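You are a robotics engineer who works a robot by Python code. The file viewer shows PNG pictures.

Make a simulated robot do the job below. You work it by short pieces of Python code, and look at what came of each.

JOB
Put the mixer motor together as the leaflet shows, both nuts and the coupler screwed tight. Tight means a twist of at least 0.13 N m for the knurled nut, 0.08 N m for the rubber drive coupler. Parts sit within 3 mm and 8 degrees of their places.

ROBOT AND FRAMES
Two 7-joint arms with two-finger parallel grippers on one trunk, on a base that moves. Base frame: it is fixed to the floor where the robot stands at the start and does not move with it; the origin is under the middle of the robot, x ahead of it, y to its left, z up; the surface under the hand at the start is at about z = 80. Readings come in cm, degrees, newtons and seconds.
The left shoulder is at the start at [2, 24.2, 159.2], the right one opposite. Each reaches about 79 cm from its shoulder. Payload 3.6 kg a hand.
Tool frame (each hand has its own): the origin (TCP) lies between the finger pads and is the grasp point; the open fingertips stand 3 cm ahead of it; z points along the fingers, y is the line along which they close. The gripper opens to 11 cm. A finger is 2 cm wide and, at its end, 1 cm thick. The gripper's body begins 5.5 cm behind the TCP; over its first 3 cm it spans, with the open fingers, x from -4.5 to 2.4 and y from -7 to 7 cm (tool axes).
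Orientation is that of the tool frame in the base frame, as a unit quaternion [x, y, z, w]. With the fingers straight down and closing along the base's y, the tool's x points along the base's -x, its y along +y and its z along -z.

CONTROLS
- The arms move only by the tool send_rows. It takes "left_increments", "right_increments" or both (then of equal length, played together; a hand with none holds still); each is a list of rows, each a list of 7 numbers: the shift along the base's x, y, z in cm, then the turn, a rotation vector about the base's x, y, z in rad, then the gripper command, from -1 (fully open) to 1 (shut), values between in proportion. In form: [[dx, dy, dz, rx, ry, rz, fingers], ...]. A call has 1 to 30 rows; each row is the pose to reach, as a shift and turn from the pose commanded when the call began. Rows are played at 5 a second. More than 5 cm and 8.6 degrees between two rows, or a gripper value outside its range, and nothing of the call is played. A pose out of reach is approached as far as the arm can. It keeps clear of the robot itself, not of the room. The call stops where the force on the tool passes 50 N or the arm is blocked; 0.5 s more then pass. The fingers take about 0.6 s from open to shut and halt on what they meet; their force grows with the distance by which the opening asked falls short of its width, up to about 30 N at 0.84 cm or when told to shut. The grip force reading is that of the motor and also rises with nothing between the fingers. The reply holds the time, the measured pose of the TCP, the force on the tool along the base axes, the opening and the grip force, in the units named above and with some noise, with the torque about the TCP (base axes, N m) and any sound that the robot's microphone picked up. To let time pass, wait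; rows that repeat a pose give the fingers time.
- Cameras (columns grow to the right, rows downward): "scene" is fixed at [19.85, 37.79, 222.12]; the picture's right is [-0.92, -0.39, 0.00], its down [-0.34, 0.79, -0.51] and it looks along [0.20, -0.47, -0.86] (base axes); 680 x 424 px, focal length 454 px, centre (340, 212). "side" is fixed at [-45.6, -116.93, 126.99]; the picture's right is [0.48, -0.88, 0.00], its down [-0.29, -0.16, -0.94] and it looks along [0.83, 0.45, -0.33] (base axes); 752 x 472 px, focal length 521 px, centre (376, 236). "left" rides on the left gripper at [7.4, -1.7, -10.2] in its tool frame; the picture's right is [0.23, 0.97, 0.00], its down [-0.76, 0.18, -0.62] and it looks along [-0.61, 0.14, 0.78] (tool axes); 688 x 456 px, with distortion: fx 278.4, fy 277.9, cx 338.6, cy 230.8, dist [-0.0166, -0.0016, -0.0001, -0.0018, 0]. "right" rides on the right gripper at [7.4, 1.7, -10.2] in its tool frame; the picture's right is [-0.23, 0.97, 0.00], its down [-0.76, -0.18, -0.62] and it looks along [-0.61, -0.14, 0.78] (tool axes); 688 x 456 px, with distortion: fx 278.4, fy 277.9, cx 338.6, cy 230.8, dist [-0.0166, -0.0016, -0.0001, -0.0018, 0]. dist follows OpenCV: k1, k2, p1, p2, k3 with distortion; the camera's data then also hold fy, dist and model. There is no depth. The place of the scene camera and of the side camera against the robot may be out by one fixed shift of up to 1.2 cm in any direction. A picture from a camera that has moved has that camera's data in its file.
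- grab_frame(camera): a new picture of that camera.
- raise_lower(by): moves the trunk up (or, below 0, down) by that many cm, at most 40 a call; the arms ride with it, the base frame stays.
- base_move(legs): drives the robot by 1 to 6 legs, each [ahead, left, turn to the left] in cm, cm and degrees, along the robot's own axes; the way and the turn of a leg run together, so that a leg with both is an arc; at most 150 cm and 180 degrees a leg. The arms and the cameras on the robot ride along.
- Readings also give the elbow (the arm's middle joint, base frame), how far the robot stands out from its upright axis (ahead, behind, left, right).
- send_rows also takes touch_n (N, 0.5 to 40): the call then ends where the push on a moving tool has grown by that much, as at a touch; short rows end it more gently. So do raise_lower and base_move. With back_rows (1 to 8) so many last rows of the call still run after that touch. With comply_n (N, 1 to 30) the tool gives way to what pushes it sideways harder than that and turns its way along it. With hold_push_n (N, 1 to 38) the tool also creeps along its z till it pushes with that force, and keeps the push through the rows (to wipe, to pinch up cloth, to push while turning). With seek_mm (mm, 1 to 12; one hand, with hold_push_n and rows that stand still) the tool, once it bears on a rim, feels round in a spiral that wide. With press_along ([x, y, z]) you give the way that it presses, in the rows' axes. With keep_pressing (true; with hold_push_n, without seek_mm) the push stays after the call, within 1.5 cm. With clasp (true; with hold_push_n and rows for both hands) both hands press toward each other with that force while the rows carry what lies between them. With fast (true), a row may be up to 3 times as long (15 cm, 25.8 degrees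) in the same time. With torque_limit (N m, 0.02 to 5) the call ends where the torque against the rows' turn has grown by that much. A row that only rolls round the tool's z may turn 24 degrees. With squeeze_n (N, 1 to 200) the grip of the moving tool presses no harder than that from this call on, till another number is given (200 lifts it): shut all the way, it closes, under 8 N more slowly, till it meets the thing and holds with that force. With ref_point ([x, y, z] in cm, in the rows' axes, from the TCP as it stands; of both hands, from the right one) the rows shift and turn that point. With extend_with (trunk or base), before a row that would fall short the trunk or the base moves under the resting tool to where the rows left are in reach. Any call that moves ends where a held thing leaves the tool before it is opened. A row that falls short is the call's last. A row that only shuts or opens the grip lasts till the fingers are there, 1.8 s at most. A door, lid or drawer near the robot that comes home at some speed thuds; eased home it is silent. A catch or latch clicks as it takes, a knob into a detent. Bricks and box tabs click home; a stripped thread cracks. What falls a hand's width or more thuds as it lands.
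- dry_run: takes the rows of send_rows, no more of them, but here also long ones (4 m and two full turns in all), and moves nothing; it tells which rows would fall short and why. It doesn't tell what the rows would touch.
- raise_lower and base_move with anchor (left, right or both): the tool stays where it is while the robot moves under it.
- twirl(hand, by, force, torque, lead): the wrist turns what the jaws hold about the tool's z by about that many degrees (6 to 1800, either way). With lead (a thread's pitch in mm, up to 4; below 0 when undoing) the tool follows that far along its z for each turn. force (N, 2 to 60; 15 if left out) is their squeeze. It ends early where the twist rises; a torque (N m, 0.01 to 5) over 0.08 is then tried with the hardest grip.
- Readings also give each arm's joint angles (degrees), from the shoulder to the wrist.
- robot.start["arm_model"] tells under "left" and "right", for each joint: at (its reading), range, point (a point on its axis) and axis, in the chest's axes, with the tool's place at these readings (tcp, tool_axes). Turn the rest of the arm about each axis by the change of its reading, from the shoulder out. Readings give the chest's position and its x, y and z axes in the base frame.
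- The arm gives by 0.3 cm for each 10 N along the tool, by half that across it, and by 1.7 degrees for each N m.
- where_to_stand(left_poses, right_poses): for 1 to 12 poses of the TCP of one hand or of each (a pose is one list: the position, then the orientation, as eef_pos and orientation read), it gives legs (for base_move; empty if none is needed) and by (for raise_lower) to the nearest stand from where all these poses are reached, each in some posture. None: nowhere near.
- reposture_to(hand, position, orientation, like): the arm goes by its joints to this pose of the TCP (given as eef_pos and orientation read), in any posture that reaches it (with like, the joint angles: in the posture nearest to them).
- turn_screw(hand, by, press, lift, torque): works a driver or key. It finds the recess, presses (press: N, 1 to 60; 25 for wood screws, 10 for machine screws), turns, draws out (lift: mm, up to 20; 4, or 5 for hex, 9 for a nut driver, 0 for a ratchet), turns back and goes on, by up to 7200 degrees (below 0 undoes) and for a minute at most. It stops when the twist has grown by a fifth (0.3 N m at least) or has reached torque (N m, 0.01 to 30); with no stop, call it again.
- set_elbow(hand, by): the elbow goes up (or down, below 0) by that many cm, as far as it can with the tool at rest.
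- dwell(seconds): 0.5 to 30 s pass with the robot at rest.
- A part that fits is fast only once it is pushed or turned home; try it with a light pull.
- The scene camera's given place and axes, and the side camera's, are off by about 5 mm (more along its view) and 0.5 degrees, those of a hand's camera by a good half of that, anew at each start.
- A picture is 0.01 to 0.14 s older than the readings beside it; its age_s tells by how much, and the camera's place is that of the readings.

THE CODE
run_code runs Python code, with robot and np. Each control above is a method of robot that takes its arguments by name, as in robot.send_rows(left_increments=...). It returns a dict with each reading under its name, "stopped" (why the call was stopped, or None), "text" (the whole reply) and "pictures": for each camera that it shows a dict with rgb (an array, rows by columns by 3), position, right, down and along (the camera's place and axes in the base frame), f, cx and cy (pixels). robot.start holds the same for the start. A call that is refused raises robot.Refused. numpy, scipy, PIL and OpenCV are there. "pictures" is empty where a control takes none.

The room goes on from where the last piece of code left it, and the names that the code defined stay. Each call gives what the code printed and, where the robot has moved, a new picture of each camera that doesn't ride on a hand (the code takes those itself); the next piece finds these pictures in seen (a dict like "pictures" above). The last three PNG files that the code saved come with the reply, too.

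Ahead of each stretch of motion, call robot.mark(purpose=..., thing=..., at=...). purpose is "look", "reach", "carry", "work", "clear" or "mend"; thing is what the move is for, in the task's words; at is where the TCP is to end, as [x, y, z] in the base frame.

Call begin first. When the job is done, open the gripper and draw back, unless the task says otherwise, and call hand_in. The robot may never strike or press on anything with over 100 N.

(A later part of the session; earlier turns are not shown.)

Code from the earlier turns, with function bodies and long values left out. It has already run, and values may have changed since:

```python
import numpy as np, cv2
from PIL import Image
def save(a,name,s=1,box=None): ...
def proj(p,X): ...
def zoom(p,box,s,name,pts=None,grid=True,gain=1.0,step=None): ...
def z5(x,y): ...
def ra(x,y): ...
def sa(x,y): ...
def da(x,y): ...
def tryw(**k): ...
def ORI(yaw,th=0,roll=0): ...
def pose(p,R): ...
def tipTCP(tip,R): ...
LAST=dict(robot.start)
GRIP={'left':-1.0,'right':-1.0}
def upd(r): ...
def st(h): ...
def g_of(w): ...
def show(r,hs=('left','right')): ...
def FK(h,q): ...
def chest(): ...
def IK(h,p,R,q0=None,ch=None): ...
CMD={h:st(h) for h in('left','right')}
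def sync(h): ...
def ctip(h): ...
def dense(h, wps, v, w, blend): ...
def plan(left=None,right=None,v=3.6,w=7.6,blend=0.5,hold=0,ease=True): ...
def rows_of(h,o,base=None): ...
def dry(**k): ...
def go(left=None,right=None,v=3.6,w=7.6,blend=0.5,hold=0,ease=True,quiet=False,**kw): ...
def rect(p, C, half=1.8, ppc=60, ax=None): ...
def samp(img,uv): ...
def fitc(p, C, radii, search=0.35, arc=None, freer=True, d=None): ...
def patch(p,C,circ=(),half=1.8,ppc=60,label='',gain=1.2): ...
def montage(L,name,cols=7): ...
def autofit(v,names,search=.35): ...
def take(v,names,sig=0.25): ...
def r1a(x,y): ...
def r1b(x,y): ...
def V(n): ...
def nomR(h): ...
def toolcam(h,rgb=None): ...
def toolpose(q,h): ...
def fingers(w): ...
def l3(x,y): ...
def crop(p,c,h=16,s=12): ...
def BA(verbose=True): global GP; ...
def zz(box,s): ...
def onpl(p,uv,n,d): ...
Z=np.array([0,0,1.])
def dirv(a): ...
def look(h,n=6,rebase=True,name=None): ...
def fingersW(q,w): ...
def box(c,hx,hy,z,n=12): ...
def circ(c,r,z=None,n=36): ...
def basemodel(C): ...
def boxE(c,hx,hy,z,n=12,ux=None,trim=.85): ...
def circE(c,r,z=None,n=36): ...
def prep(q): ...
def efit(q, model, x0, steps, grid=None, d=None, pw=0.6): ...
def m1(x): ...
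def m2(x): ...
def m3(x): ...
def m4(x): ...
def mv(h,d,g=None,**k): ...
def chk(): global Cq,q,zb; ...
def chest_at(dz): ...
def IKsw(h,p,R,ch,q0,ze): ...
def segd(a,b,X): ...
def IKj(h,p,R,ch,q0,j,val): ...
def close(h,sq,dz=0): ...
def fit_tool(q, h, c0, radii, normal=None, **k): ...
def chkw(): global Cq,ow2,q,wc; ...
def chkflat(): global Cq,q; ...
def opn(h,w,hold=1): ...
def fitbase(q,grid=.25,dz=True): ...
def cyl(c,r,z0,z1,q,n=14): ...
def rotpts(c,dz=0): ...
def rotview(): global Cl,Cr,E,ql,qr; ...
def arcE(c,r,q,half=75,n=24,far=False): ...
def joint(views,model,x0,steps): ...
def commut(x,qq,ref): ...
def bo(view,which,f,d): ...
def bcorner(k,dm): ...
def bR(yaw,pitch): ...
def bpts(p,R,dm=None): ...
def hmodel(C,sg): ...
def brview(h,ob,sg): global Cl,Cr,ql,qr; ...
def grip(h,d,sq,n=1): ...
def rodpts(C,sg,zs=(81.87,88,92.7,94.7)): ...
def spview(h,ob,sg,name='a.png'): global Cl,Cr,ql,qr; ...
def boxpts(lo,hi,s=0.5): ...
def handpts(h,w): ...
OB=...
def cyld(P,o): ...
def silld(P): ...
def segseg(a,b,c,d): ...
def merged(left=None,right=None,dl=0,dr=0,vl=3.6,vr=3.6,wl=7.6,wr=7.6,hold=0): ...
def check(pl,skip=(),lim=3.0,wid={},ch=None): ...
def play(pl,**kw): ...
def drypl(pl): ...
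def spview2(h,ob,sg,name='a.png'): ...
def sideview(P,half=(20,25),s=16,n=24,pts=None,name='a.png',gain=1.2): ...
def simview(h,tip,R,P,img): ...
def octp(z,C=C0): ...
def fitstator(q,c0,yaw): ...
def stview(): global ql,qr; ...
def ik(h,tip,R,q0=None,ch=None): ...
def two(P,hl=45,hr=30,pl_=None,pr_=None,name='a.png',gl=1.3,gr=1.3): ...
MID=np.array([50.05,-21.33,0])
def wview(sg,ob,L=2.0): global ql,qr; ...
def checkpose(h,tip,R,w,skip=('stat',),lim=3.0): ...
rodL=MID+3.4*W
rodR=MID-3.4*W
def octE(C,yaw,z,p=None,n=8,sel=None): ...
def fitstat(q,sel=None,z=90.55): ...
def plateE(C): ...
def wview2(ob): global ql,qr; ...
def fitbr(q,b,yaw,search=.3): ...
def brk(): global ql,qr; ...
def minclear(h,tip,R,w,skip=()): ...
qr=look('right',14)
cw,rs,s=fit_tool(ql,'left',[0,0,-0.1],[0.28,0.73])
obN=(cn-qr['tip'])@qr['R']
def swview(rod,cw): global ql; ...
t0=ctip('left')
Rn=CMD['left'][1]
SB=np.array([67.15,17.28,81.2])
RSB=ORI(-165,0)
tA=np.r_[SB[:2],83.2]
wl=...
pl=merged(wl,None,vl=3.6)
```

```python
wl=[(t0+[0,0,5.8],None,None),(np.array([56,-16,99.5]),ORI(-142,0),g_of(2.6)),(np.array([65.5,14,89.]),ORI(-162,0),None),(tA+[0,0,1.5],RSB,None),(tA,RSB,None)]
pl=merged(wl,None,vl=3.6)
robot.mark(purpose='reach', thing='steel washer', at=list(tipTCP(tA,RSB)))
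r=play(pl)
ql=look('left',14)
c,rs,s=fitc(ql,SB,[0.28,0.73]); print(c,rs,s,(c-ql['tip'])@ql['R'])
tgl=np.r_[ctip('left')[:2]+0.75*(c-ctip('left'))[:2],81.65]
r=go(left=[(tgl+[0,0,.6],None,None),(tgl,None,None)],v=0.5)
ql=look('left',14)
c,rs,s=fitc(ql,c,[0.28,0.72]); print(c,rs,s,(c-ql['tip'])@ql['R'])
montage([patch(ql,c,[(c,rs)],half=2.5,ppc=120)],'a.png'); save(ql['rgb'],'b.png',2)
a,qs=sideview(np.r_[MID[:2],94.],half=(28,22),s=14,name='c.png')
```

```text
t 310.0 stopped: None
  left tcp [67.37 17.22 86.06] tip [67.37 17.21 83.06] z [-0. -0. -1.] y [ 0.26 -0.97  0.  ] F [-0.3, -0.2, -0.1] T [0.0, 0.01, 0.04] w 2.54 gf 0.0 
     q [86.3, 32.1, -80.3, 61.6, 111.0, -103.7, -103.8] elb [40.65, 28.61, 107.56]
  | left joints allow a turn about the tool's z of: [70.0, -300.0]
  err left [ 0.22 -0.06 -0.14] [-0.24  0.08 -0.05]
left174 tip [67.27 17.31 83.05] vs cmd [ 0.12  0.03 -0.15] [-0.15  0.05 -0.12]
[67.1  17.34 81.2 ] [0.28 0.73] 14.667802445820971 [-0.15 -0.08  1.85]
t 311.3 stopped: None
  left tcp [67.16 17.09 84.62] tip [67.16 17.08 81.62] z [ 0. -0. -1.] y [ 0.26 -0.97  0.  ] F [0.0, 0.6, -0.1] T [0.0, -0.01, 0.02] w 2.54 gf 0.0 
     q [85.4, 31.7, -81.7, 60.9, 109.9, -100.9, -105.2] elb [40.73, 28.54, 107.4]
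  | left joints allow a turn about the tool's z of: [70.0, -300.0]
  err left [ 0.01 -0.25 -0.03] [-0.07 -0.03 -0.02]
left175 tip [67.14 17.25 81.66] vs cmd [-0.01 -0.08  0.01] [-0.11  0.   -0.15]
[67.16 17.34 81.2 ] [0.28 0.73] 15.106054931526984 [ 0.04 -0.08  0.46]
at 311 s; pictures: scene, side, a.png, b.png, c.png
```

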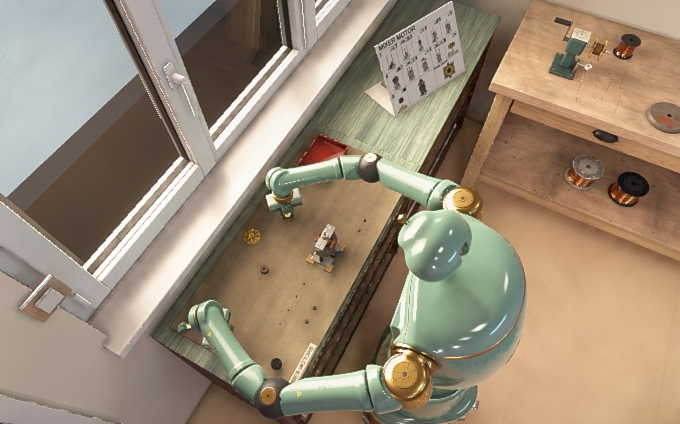

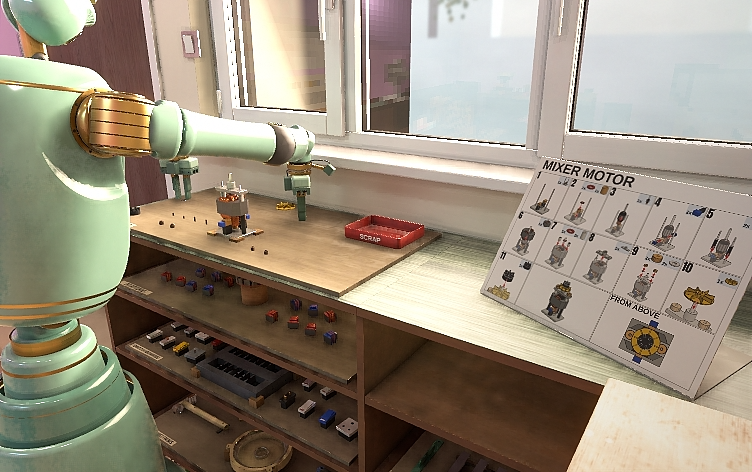

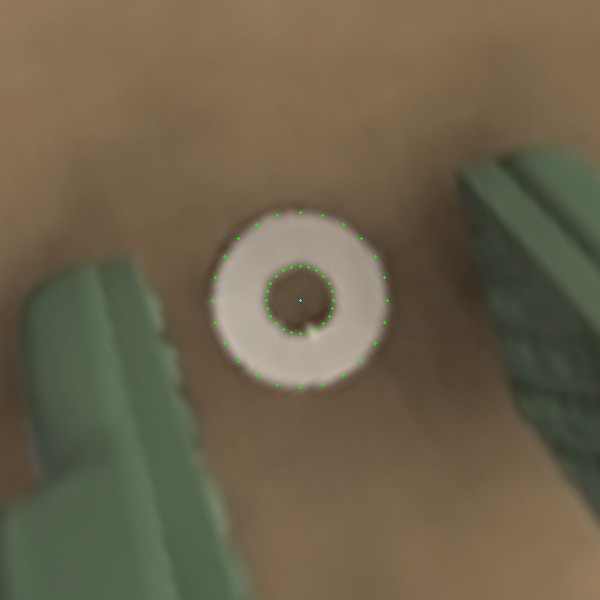

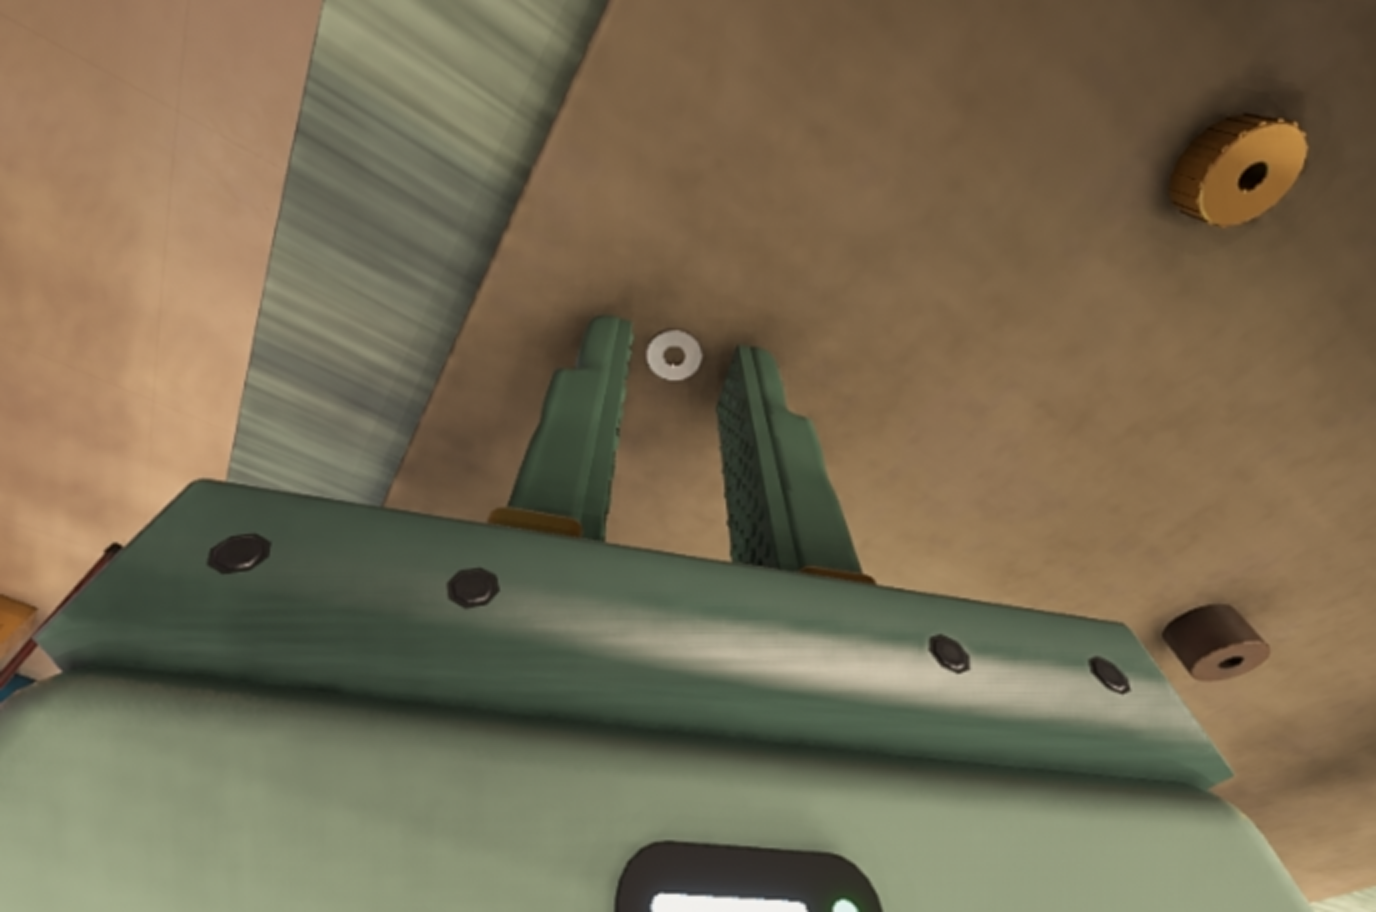

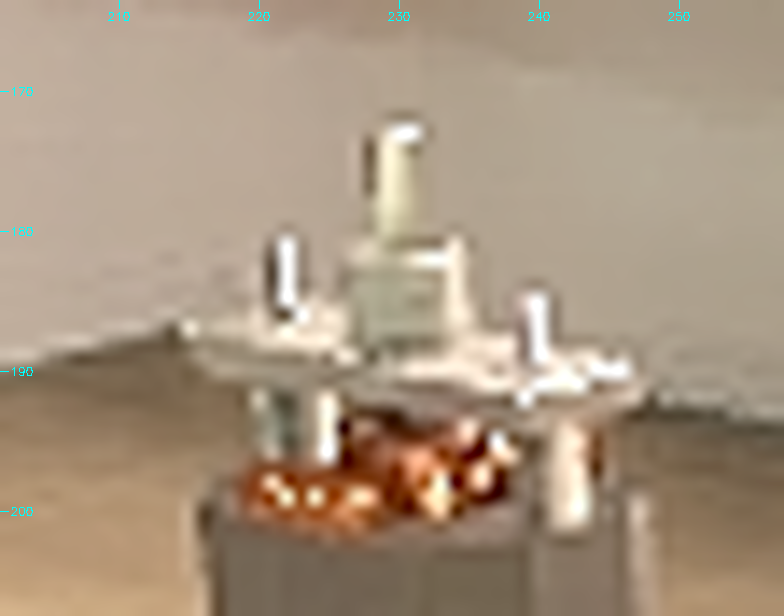

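```python
r=mv('left',[0.0,0.03,-0.75],v=0.1,touch_n=2.5)
r=close('left',5,dz=-0.04)
ql=look('left',14)
cw,rs,s=fit_tool(ql,'left',[0,0,-0.1],[0.28,0.73]); print(cw,rs,s)
if 1.3<LAST['left_gripper_width']<1.55:
    RP=ORI(-135,0); tH=np.r_[rodL[:2],95.5]-RP@(cw*[1,1,0])
    t0=ctip('left')
    wl=[(t0+[0,0,3],None,None),(np.array([58,0,94.]),ORI(-148,0),None),(tH+[1,2.5,1.0],ORI(-136,0),None),(tH,RP,None)]
    pl=merged(wl,None,vl=3.0); check(pl,lim=1.0,wid={'left':1.4})
    robot.mark(purpose='carry', thing='steel washer', at=list(tipTCP(tH,RP)))
    r=play(pl)
    c=swview(rodL,cw)
```

```text
t 313.6 stopped: stopped in row 9 (left hand): the force on the tool changed by as much as was asked; the commanded pose now lies on the row's line, as far along as the tool got
  left tcp [67.16 17.1  84.23] tip [67.16 17.09 81.23] z [ 0. -0. -1.] y [ 0.26 -0.97  0.  ] F [0.6, 0.6, -0.2] T [-0.01, 0.0, 0.02] w 2.54 gf 0.1 
     q [84.8, 31.6, -81.5, 60.6, 109.3, -100.3, -105.7] elb [40.57, 28.58, 107.13]
  | left joints allow a turn about the tool's z of: [70.0, -300.0]
  | stopped in row 9 (left hand): the force on the tool changed by as much as was asked; the commanded pose now lies on the row's line, as far along as the tool got
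  err left [0. 0. 0.] [0. 0. 0.]
t 315.0 stopped: None
  left tcp [67.24 17.14 84.23] tip [67.23 17.13 81.23] z [-0. -0. -1.] y [ 0.26 -0.97  0.  ] F [-0.4, 0.4, 0.0] T [-0.03, -0.01, -0.04] w 1.43 gf 6.0 
     q [84.9, 31.3, -81.4, 60.0, 109.4, -100.5, -105.9] elb [40.54, 28.2, 107.25]
  | left joints allow a turn about the tool's z of: [70.0, -300.0]
left176 tip [67.11 17.17 81.18] vs cmd [-0.05  0.08 -0.01] [0.   0.23 0.04]
[ 0.04  0.   -0.1 ] [0.27 0.72] 14.611565928776836
17 rows; arm axes [18.4 16. ] hands [10.6 16. ] {('left', 'finger', 'rodL'): (0.79, 16), ('left', 'finger', 'boss'): (0.54, 16)} end q {'left': array([ 110.,   -2.,  -96.,   82.,  133., -103.,  -19.])}
t 318.8 stopped: None
  left tcp [ 50.31 -18.01  98.67] tip [ 50.31 -18.    95.67] z [ 0.  0. -1.] y [ 0.71 -0.71 -0.  ] F [0.0, 0.5, 0.2] T [-0.01, -0.05, 0.0] w 1.43 gf 5.8 
     q [109.3, -2.6, -94.2, 81.9, 132.3, -105.2, -18.0] elb [44.22, 10.4, 119.02]
  | left joints allow a turn about the tool's z of: [190.0, -220.0]
  err left [-0.01 -0.04  0.17] [ 0.26 -0.02  0.03]
left177 tip [ 50.38 -17.95  95.48] vs cmd [ 0.06  0.02 -0.02] [ 0.29 -0.08  0.14]
in hand [ 0.08 -0.01 -0.1 ] [0.26 0.75] 7.468139329523412
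washer [ 50.43 -17.89  95.58] shaft [ 50.   -21.06  97.45] [0.28] boss [ 50.17 -21.58  95.28] [1.08] washer-rod (boss) [-0.05  0.3   0.3 ]
at 319 s; pictures: scene, side, a.png
```

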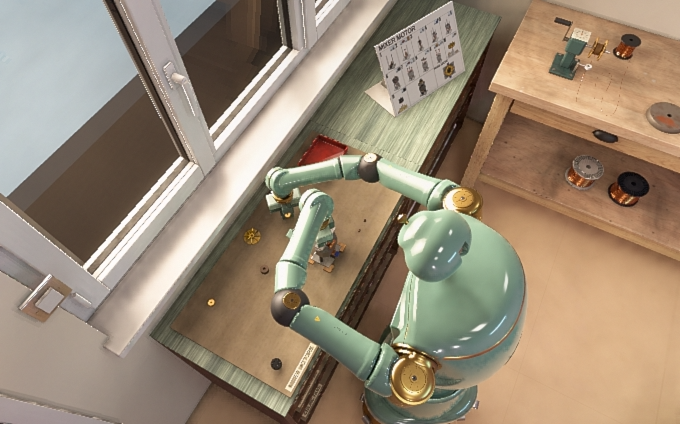

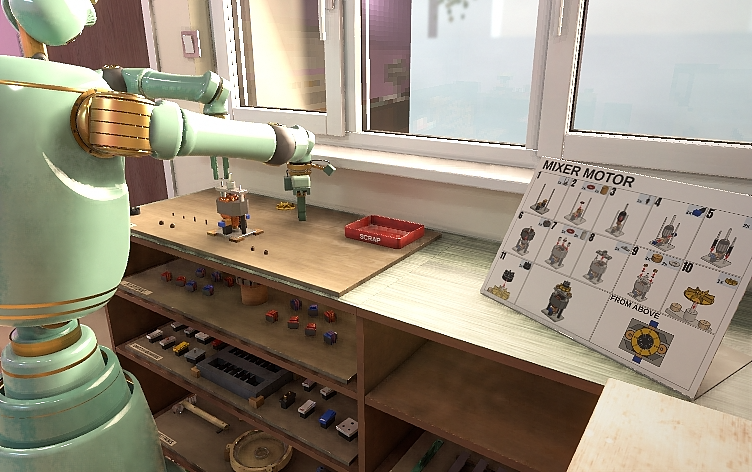

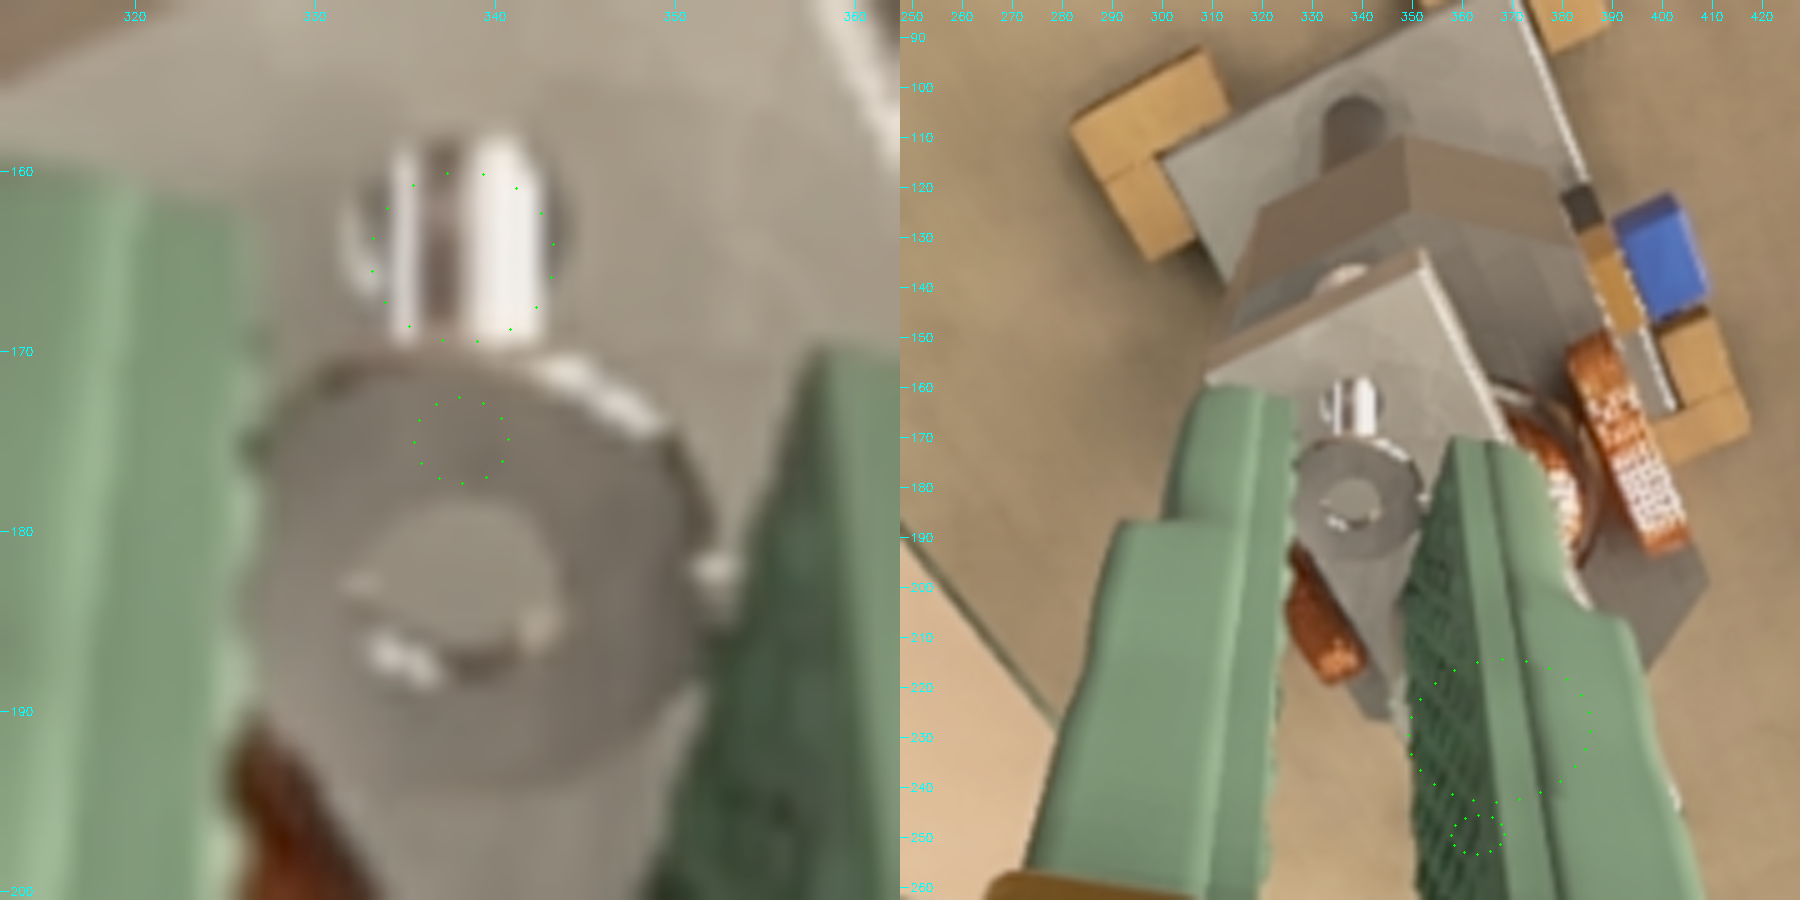

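```python
r=mv('left',[0,0,-0.5],v=0.2)
c=swview(rodL,cw)
```

```text
t 320.0 stopped: None
  left tcp [ 50.5  -17.82  98.08] tip [ 50.5  -17.81  95.08] z [ 0.  0. -1.] y [ 0.71 -0.71 -0.  ] F [0.2, 1.5, -0.6] T [-0.03, -0.01, 0.0] w 1.43 gf 5.7 
     q [108.7, -2.2, -94.4, 82.3, 131.4, -104.8, -18.2] elb [44.15, 10.33, 118.51]
  | left joints allow a turn about the tool's z of: [190.0, -220.0]
  err left [0.12 0.14 0.1 ] [ 0.17  0.   -0.01]
left178 tip [ 50.36 -17.78  95.13] vs cmd [-0.03  0.17  0.15] [ 0.1  -0.09 -0.03]
in hand [ 0.09 -0.01 -0.1 ] [0.26 0.74] 8.180870405008026
washer [ 50.41 -17.72  95.23] shaft [ 50.18 -21.61  97.45] [0.27] boss [ 49.74 -21.02  95.28] [1.08] washer-rod (boss) [ 0.37 -0.09 -0.05]
at 320 s; pictures: scene, side, a.png
```

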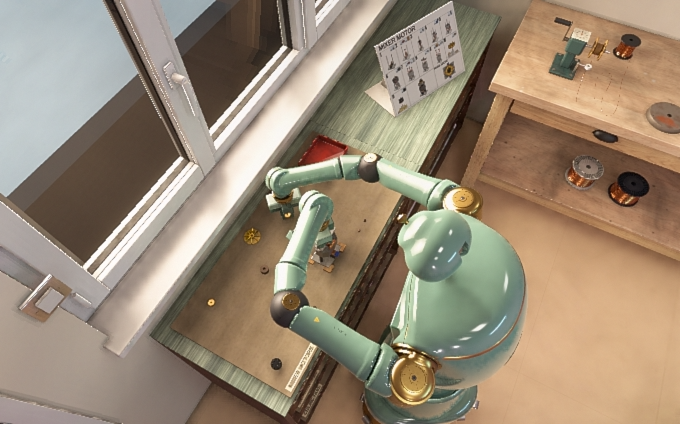

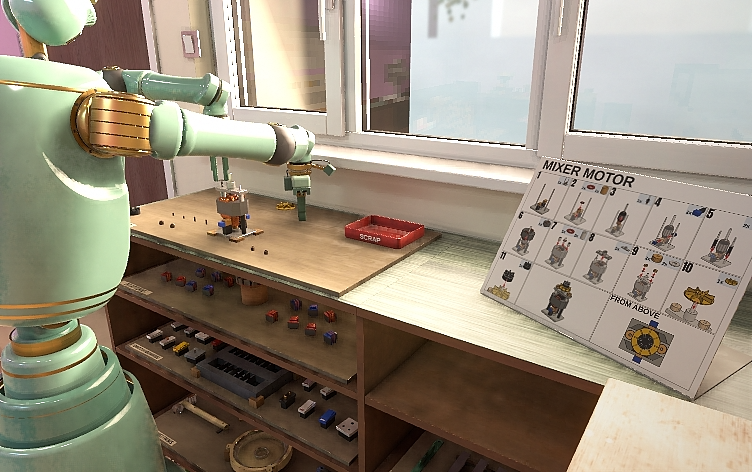

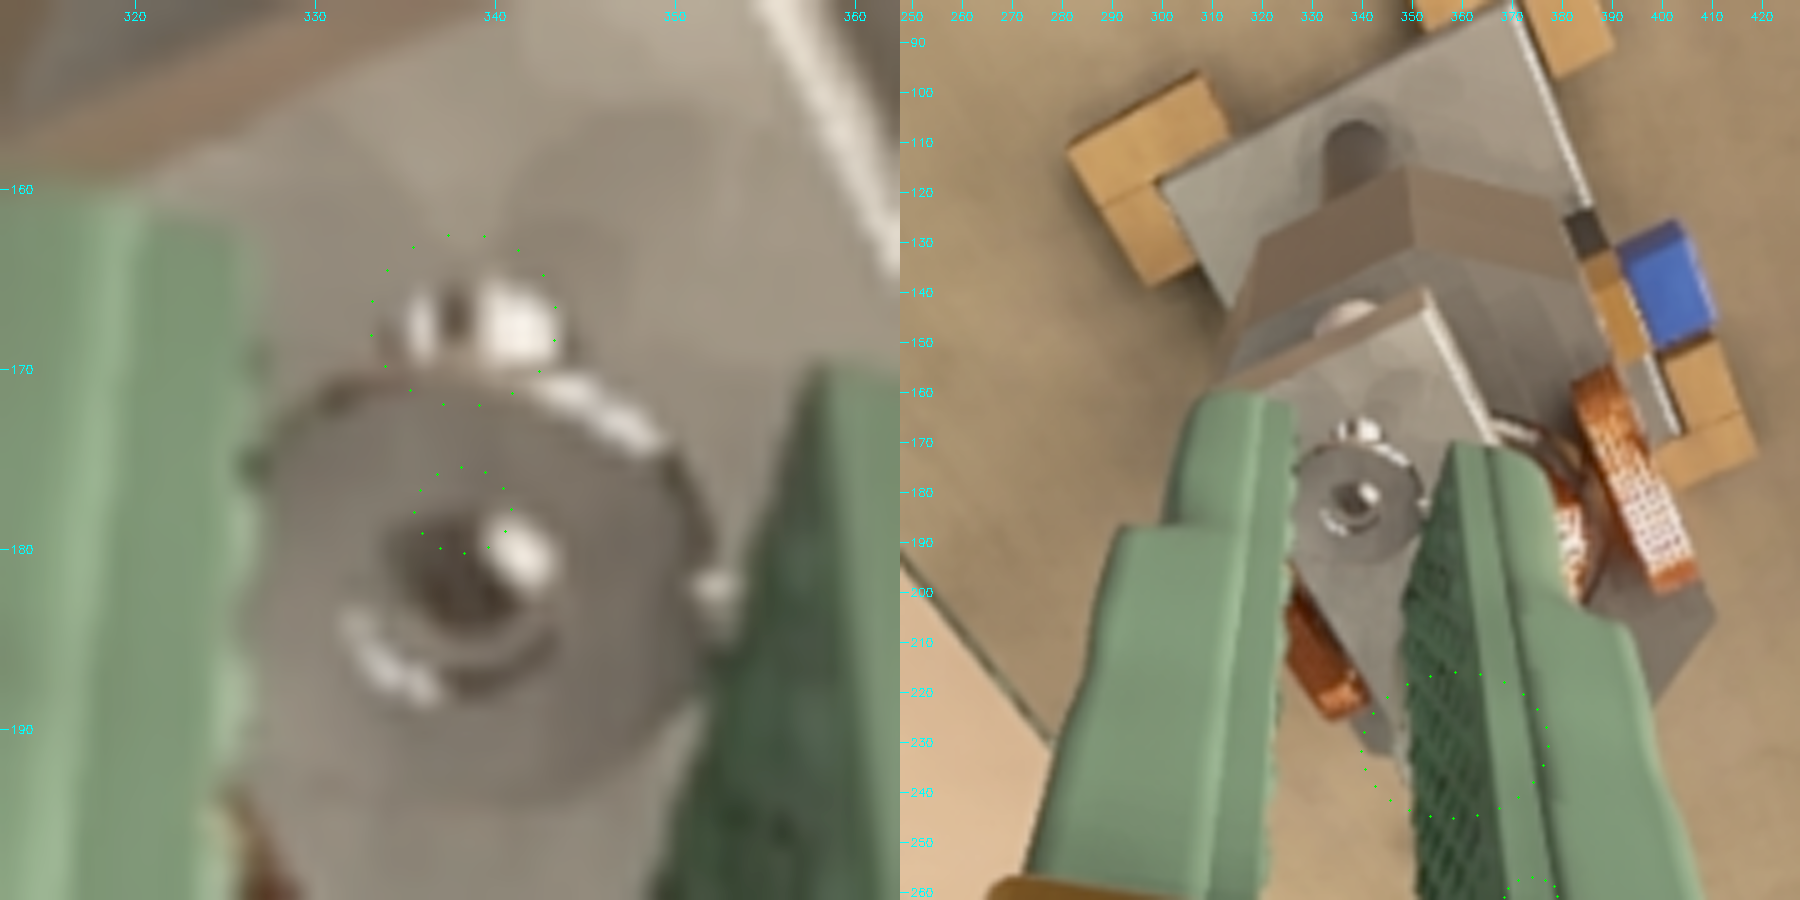

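```python
r=mv('left',[-0.06,-0.06,-0.08],v=0.1)
c=swview(rodL,cw)
```

```text
t 320.9 stopped: None
  left tcp [ 50.33 -17.99  98.1 ] tip [ 50.33 -17.98  95.1 ] z [-0.  0. -1.] y [ 0.71 -0.71 -0.  ] F [-0.1, -1.2, -0.3] T [0.03, 0.02, 0.02] w 1.43 gf 6.0 
     q [108.6, -2.4, -94.4, 82.2, 131.4, -104.7, -18.1] elb [44.32, 10.18, 118.56]
  | left joints allow a turn about the tool's z of: [190.0, -220.0]
  err left [ 0.04 -0.14  0.05] [-0.01  0.09 -0.  ]
left179 tip [ 50.3  -17.85  95.16] vs cmd [ 0.   -0.01  0.1 ] [0.11 0.06 0.09]
in hand [ 0.09 -0.01 -0.1 ] [0.26 0.74] 7.073067654522939
washer [ 50.36 -17.78  95.26] shaft [ 50.37 -21.28  97.45] [0.31] boss [ 49.67 -21.11  95.28] [1.09] washer-rod (boss) [ 0.39 -0.06 -0.02]
at 321 s; pictures: scene, side, a.png
```

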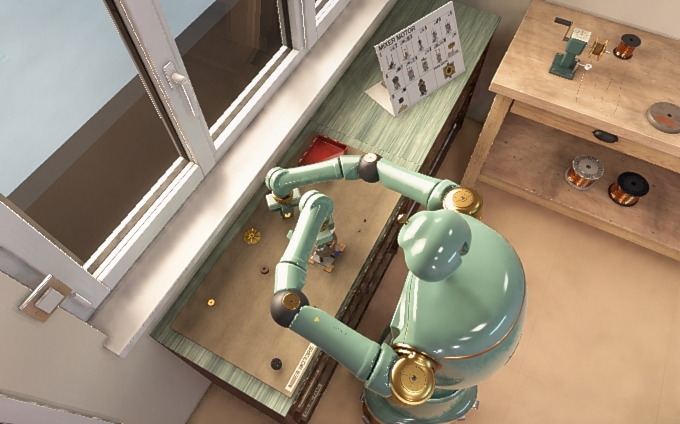

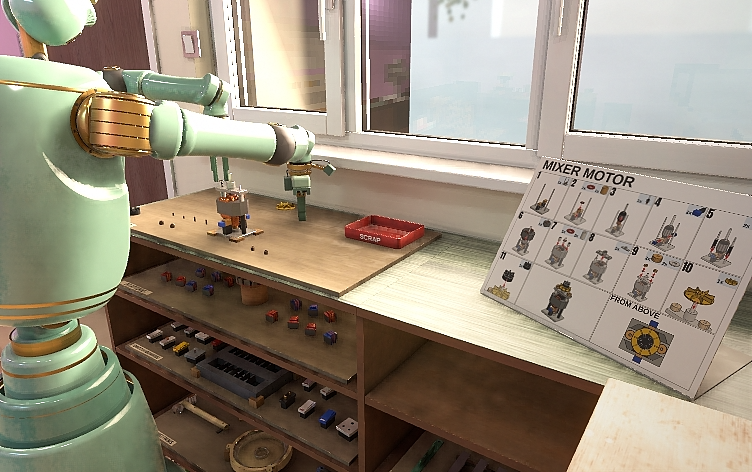

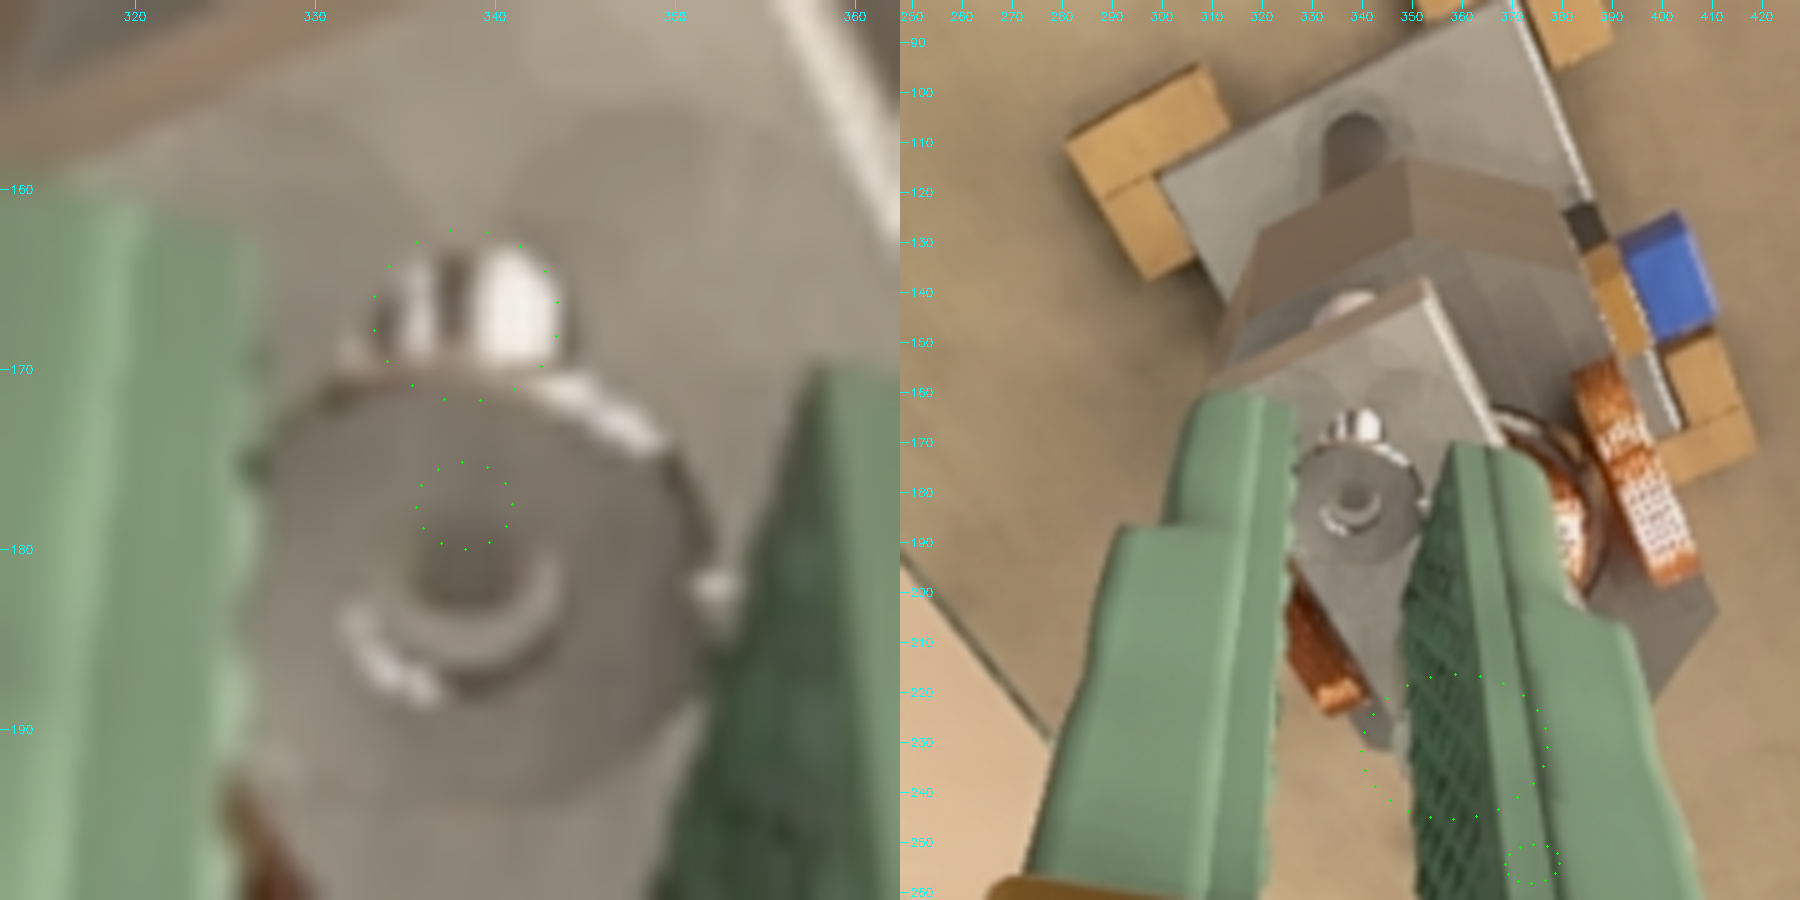

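```python
t0=ctip('left')
r=go(left=[(t0+[-0.045,-0.045,-0.5],None,None),(t0+[-0.05,-0.05,-1.65],None,None)],v=0.16,touch_n=4)
c=swview(rodL,cw)
```

```text
t 324.3 stopped: stopped in row 13 (left hand): the force on the tool changed by as much as was asked; the commanded pose now lies on the row's line, as far along as the tool got
  left tcp [ 50.23 -18.05  96.47] tip [ 50.23 -18.04  93.47] z [ 0.  0. -1.] y [ 0.71 -0.71 -0.  ] F [0.8, 1.0, -0.4] T [0.01, -0.06, -0.01] w 1.43 gf 6.0 
     q [107.4, -2.7, -96.0, 82.4, 129.3, -102.3, -18.9] elb [44.53, 10.01, 117.87]
  | left joints allow a turn about the tool's z of: [180.0, -220.0]
  | stopped in row 13 (left hand): the force on the tool changed by as much as was asked; the commanded pose now lies on the row's line, as far along as the tool got
  err left [0. 0. 0.] [0. 0. 0.]
left180 tip [ 50.28 -17.99  93.45] vs cmd [ 0.05  0.05 -0.02] [ 0.03 -0.02  0.07]
in hand [ 0.07  0.02 -0.1 ] [0.31 0.72] 8.815644250048964
washer [ 50.34 -17.96  93.55] shaft [ 49.98 -21.    97.45] [0.26] boss [ 50.02 -21.73  95.28] [1.1] washer-rod (boss) [ 0.02  0.39 -1.73]
at 324 s; pictures: scene, side, a.png
```

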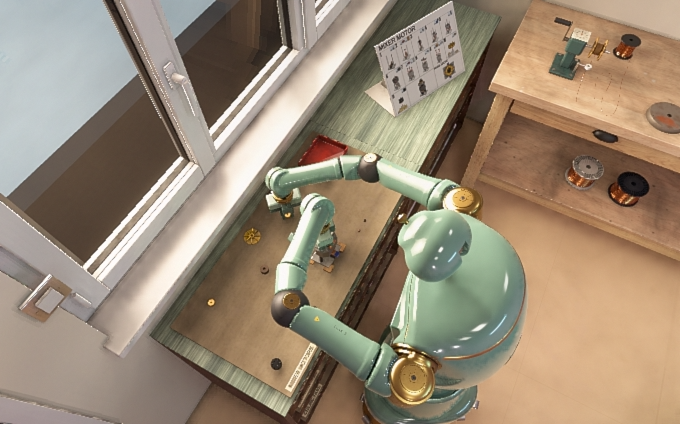

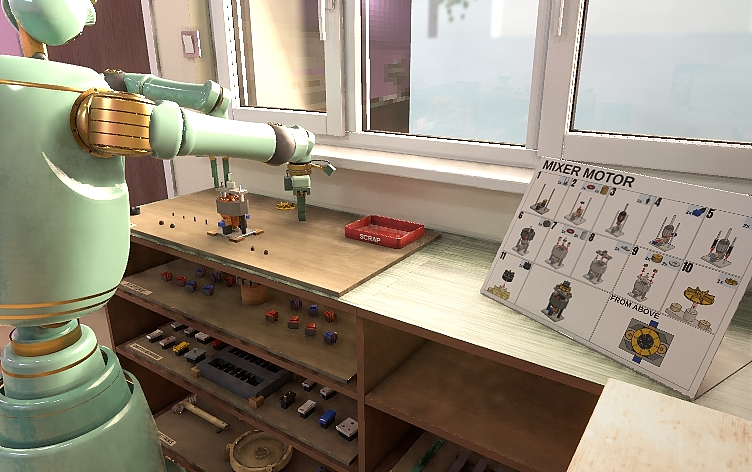

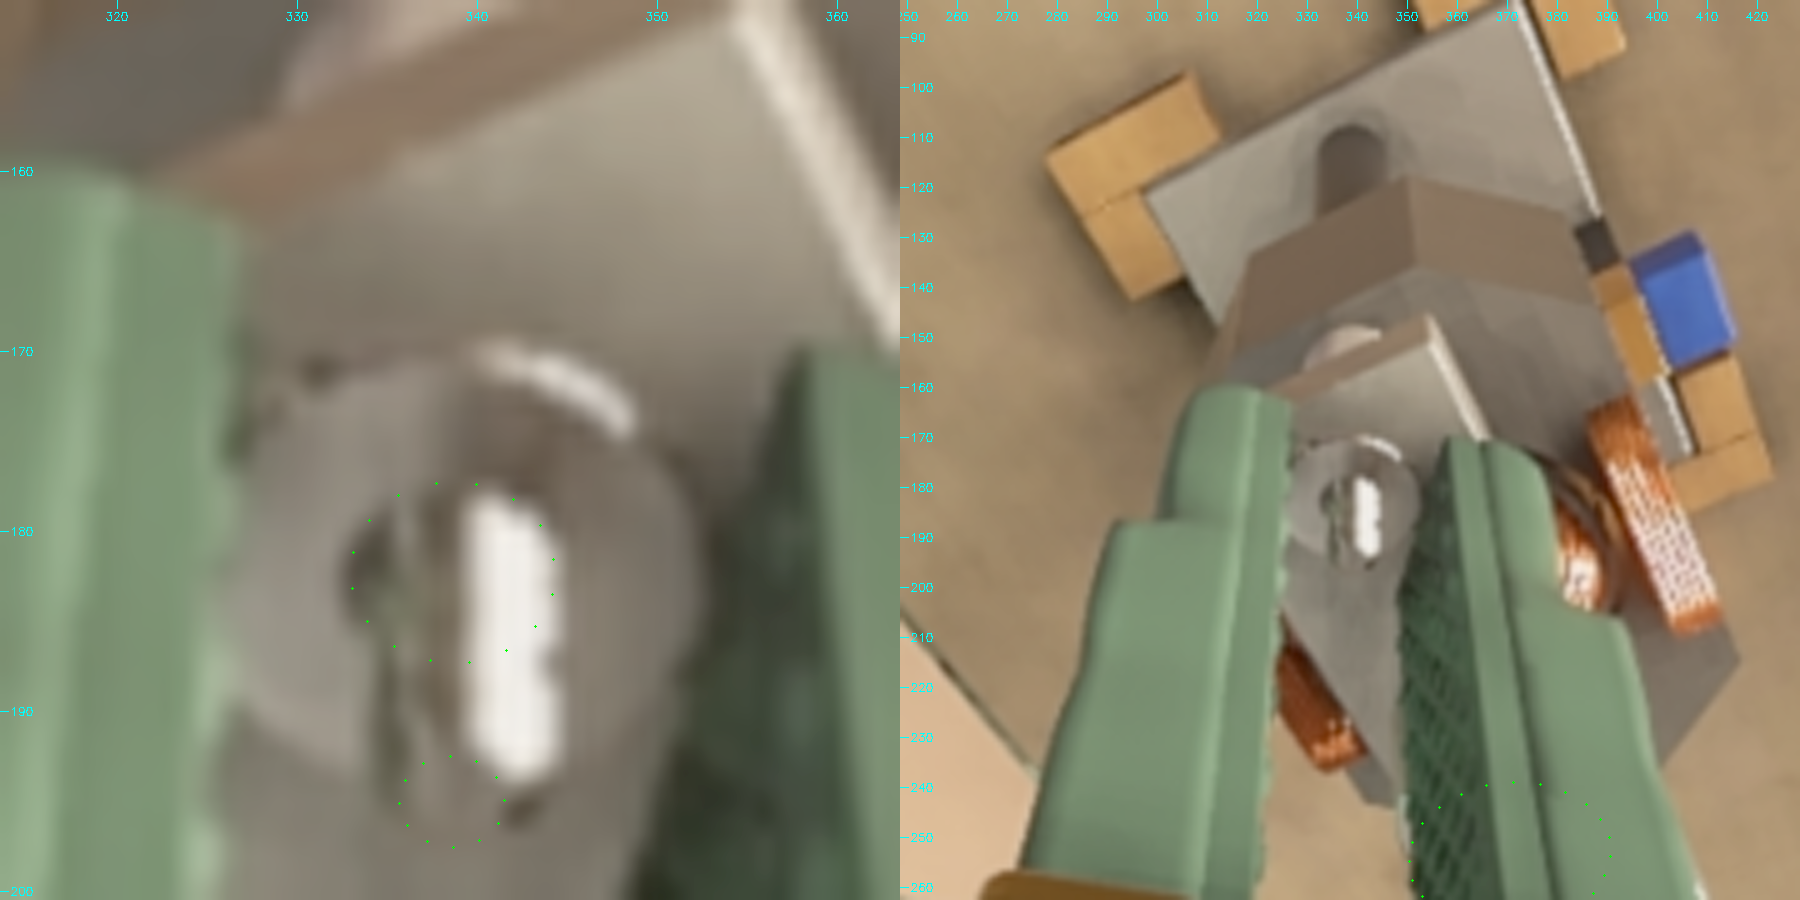

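```python
OB['boss']=(MID[:2],1.08,95.4); OB['shaft']=(MID[:2],.39,97.55)
for k in OB:
    if k.startswith('br'): OB[k]=(OB[k][0],1.1,93.47)
t0=ctip('left'); Rn=CMD['left'][1]; g0=GRIP['left']; GRIP['left']=g_of(2.0)
tvl=np.array([57.,-6.5,97.]); RVl=ORI(-183,17)
wl=[(t0+[0,0.3,3.2],None,None),(tvl,RVl,g_of(3.3))]
RN1=ORI(220,0); tH=np.r_[rodR[:2],95.95]-RN1@(obN*[1,1,0])
t1=ctip('right')
wr=[(t1+[0,0,3],None,None),(np.array([60,-29.5,94.5]),ORI(175,0),None),(tH+[1.5,-1.5,1],ORI(216,0),None),(tH,RN1,None)]
pl=merged(wl,wr,vl=2.6,vr=2.8,dr=3); check(pl,lim=1.0,wid={'right':1.9}); drypl(pl)
GRIP['left']=g0
sv=CMD['left']; CMD['left']=(tipTCP(tvl,RVl),RVl)
for yaw in range(220,-60,-22): print(yaw,end=' '); checkpose('right',np.r_[rodR[:2],95.0],ORI(yaw,0),1.92,lim=0.5)
CMD['left']=sv
```

```text
19 rows; arm axes [18.5  0. ] hands [ 6.3 18. ] {('left', 'finger', 'rodL'): (0.7, 0), ('left', 'finger', 'br31'): (0.66, 0), ('left', 'finger', 'br40'): (0.6, 0), ('left', 'finger', 'br41'): (0.6, 0), ('left', 'finger', 'br50'): (0.6, 0), ('left', 'finger', 'br51'): (0.6, 0), ('left', 'finger', 'br60'): (0.61, 0), ('left', 'finger', 'br61'): (0.61, 0), ('left', 'finger', 'boss'): (0.51, 0), ('right', 'finger', 'boss'): (0.71, 18)} end q {'left': array([ 102.,    7.,  -84.,   62.,  152., -134.,  -75.]), 'right': array([  95.,   39.,  -77.,  115.,  134., -125., -101.])}
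every row is in reach
220 {('finger', 'boss'): 0.4} hands 6.2 (array([  96.,   40.,  -80.,  115.,  132., -122., -103.]), np.float64(0.0), array([ 40., -52., 113.]))
198 {('finger', 'shaft'): 0.13, ('finger', 'boss'): 0.13} hands 7.9 (array([  99.,   40.,  -84.,  115.,  131., -117.,  -84.]), np.float64(0.0), array([ 39., -52., 114.]))
176 {('finger', 'shaft'): 0.36, ('finger', 'boss'): 0.36} hands 8.1 (array([ 103.,   40.,  -88.,  115.,  130., -113.,  -64.]), np.float64(0.0), array([ 39., -52., 115.]))
154 {('finger', 'shaft'): 0.14, ('finger', 'boss'): 0.16} hands 8.5 (array([ 106.,   40.,  -91.,  115.,  130., -110.,  -44.]), np.float64(0.0), array([ 39., -52., 117.]))
132 {('finger', 'boss'): 0.34} hands 7.3 (array([ 109.,   40.,  -95.,  115.,  129., -106.,  -24.]), np.float64(0.0), array([ 39., -52., 118.]))
110 {} hands 7.0 (array([ 112.,   40.,  -99.,  115.,  129., -102.,   -4.]), np.float64(0.0), array([ 39., -52., 119.]))
88 {} hands 8.6 (array([ 116.,   39., -104.,  115.,  129.,  -98.,   16.]), np.float64(0.0), array([ 39., -51., 121.]))
66 {} hands 9.4 (array([ 120.,   38., -108.,  115.,  129.,  -94.,   35.]), np.float64(0.0), array([ 39., -51., 122.]))
44 {} hands 8.2 (array([ 124.,   37., -113.,  115.,  130.,  -89.,   54.]), np.float64(0.0), array([ 39., -50., 124.]))
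22 {('finger', 'shaft'): 0.19, ('finger', 'boss'): 0.12} hands 6.9 (array([ 129.,   35., -120.,  115.,  131.,  -83.,   73.]), np.float64(0.0), array([ 38., -50., 126.]))
0 {('finger', 'shaft'): 0.34, ('finger', 'boss'): 0.35} hands 7.6 (array([ 138.,   29., -132.,  115.,  134.,  -71.,   86.]), np.float64(0.0), array([ 37., -47., 130.]))
-22 {('finger', 'shaft'): 0.22, ('finger', 'boss'): 0.21} hands 8.5 (array([ 149.,   19., -146.,  115.,  143.,  -55.,   94.]), np.float64(0.0), array([ 36., -42., 135.]))
-44 {('finger', 'boss'): 0.24} hands 8.0 (array([ 149.,   19., -146.,  115.,  143.,  -55.,  116.]), np.float64(0.0), array([ 36., -42., 135.]))
at 324 s; pictures: scene, side
```

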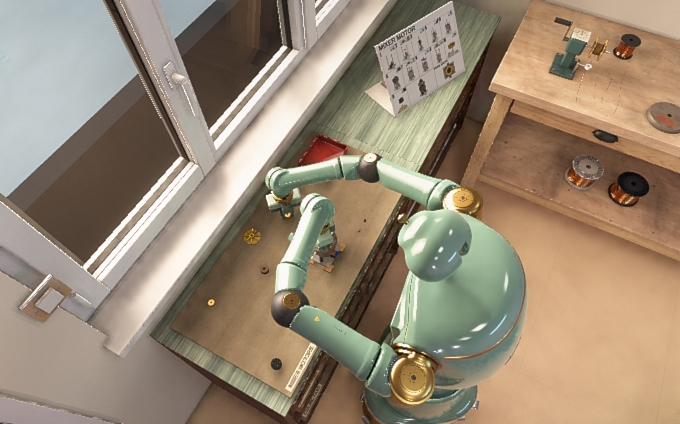

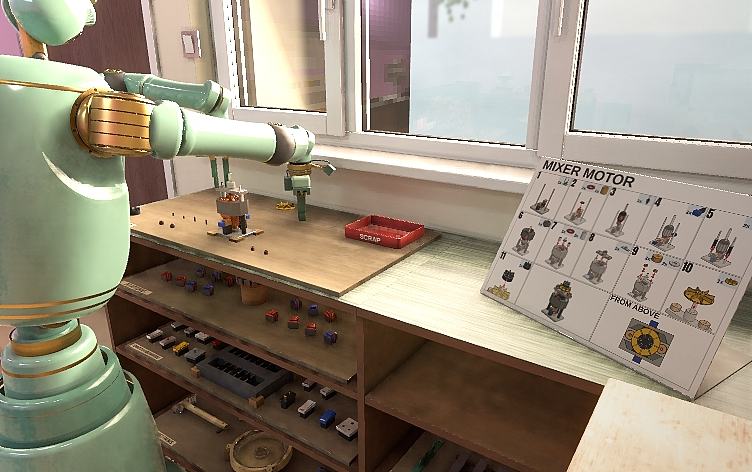

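```python
robot.mark(purpose='clear', thing='steel washer', at=list(tipTCP(tvl,RVl)))
opn('left',2.0)
pl=merged(wl,wr,vl=2.6,vr=2.8,dr=3)
robot.mark(purpose='carry', thing='knurled nut', at=list(tipTCP(tH,RN1)))
r=play(pl)
def nutview(h,rod,ob,other=True):
    global ql,qr
    q=look(h,16); o='left' if h=='right' else 'right'
    top=q['tip']+q['R']@ob; c,rs,s=fitc(q,top,[0.27,1.0],search=.12)
    sh,r3,s3=fitc(q,np.r_[MID[:2],97.45],[0.28],search=.35)
    bo,r4,s4=fitc(q,np.r_[MID[:2],95.25],[1.08],search=.35)
    print('nut',c,rs,'in hand',(c-q['tip'])@q['R'],'shaft',sh,r3,round(s3,1),'boss',bo,r4,round(s4,1),'nut-rod (boss)',c-(bo+rod-MID))
    u=proj(q,c)[0].round().astype(int)
    z0=zoom(q,(u[0]-75,u[1]-100,u[0]+75,u[1]+50),6,None,gain=1.3,pts=proj(q,np.r_[circ(sh,.28,97.45,12)[:,:3],circ(bo,1.08,95.25,24)[:,:3],circ(c,.73,93.47,24)[:,:3]]))
    A=[z0]
    if other:
        q2=look(o,14); u=proj(q2,np.r_[rod[:2],94.8])[0].round().astype(int); u=np.clip(u,30,[657,425])
        A.append(zoom(q2,(u[0]-30,u[1]-30,u[0]+30,u[1]+30),15,None,gain=1.3))
        if o=='left': ql=q2
        else: qr=q2
    if h=='left': ql=q
    else: qr=q
    Image.fromarray(np.concatenate(A,1)).save('a.png'); return c
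c=nutview('right',rodR,obN); save(ql['rgb'],'b.png',2)
```

```text
t 329.0 stopped: None
  left tcp [57.76 -6.46 99.85] tip [56.88 -6.42 96.98] z [-0.29  0.01 -0.96] y [-0.05 -1.    0.  ] F [0.2, -0.6, 0.3] T [-0.03, 0.01, 0.03] w 3.22 gf 0.1 
     q [101.7, 6.9, -84.4, 63.1, 152.0, -133.7, -75.0] elb [44.75, 15.24, 115.45]
  right tcp [ 49.81 -24.8   98.93] tip [ 49.83 -24.81  95.93] z [ 0.01 -0.   -1.  ] y [ 0.64 -0.76  0.01] F [0.4, 0.5, 0.0] T [-0.02, 0.01, -0.02] w 1.91 gf 17.2 
     q [94.7, 38.9, -76.3, 114.2, 134.2, -126.0, -100.7] elb [39.75, -51.01, 112.66]
  | left joints allow a turn about the tool's z of: [120.0, -270.0]
  | right joints allow a turn about the tool's z of: [320.0, -100.0]
  err left [-0.12  0.09 -0.02] [-0.23  0.16 -0.1 ]
  err right [ 0.05 -0.01 -0.02] [-0.14 -0.29  0.13]
right181 tip [ 49.94 -24.68  96.09] vs cmd [0.18 0.11 0.14] [-0.08 -0.2   0.09]
nut [ 49.95 -24.62  96.64] [0.27 1.03] in hand [ 0.05 -0.04 -0.54] shaft [ 49.91 -21.35  97.45] [0.31] 9.5 boss [ 49.96 -21.34  95.25] [1.06] 8.1 nut-rod (boss) [0.3  0.1  1.39]
left182 tip [56.74 -6.4  96.99] vs cmd [-0.26  0.1  -0.01] [-0.08  0.16 -0.13]
at 329 s; pictures: scene, side, a.png, b.png
```

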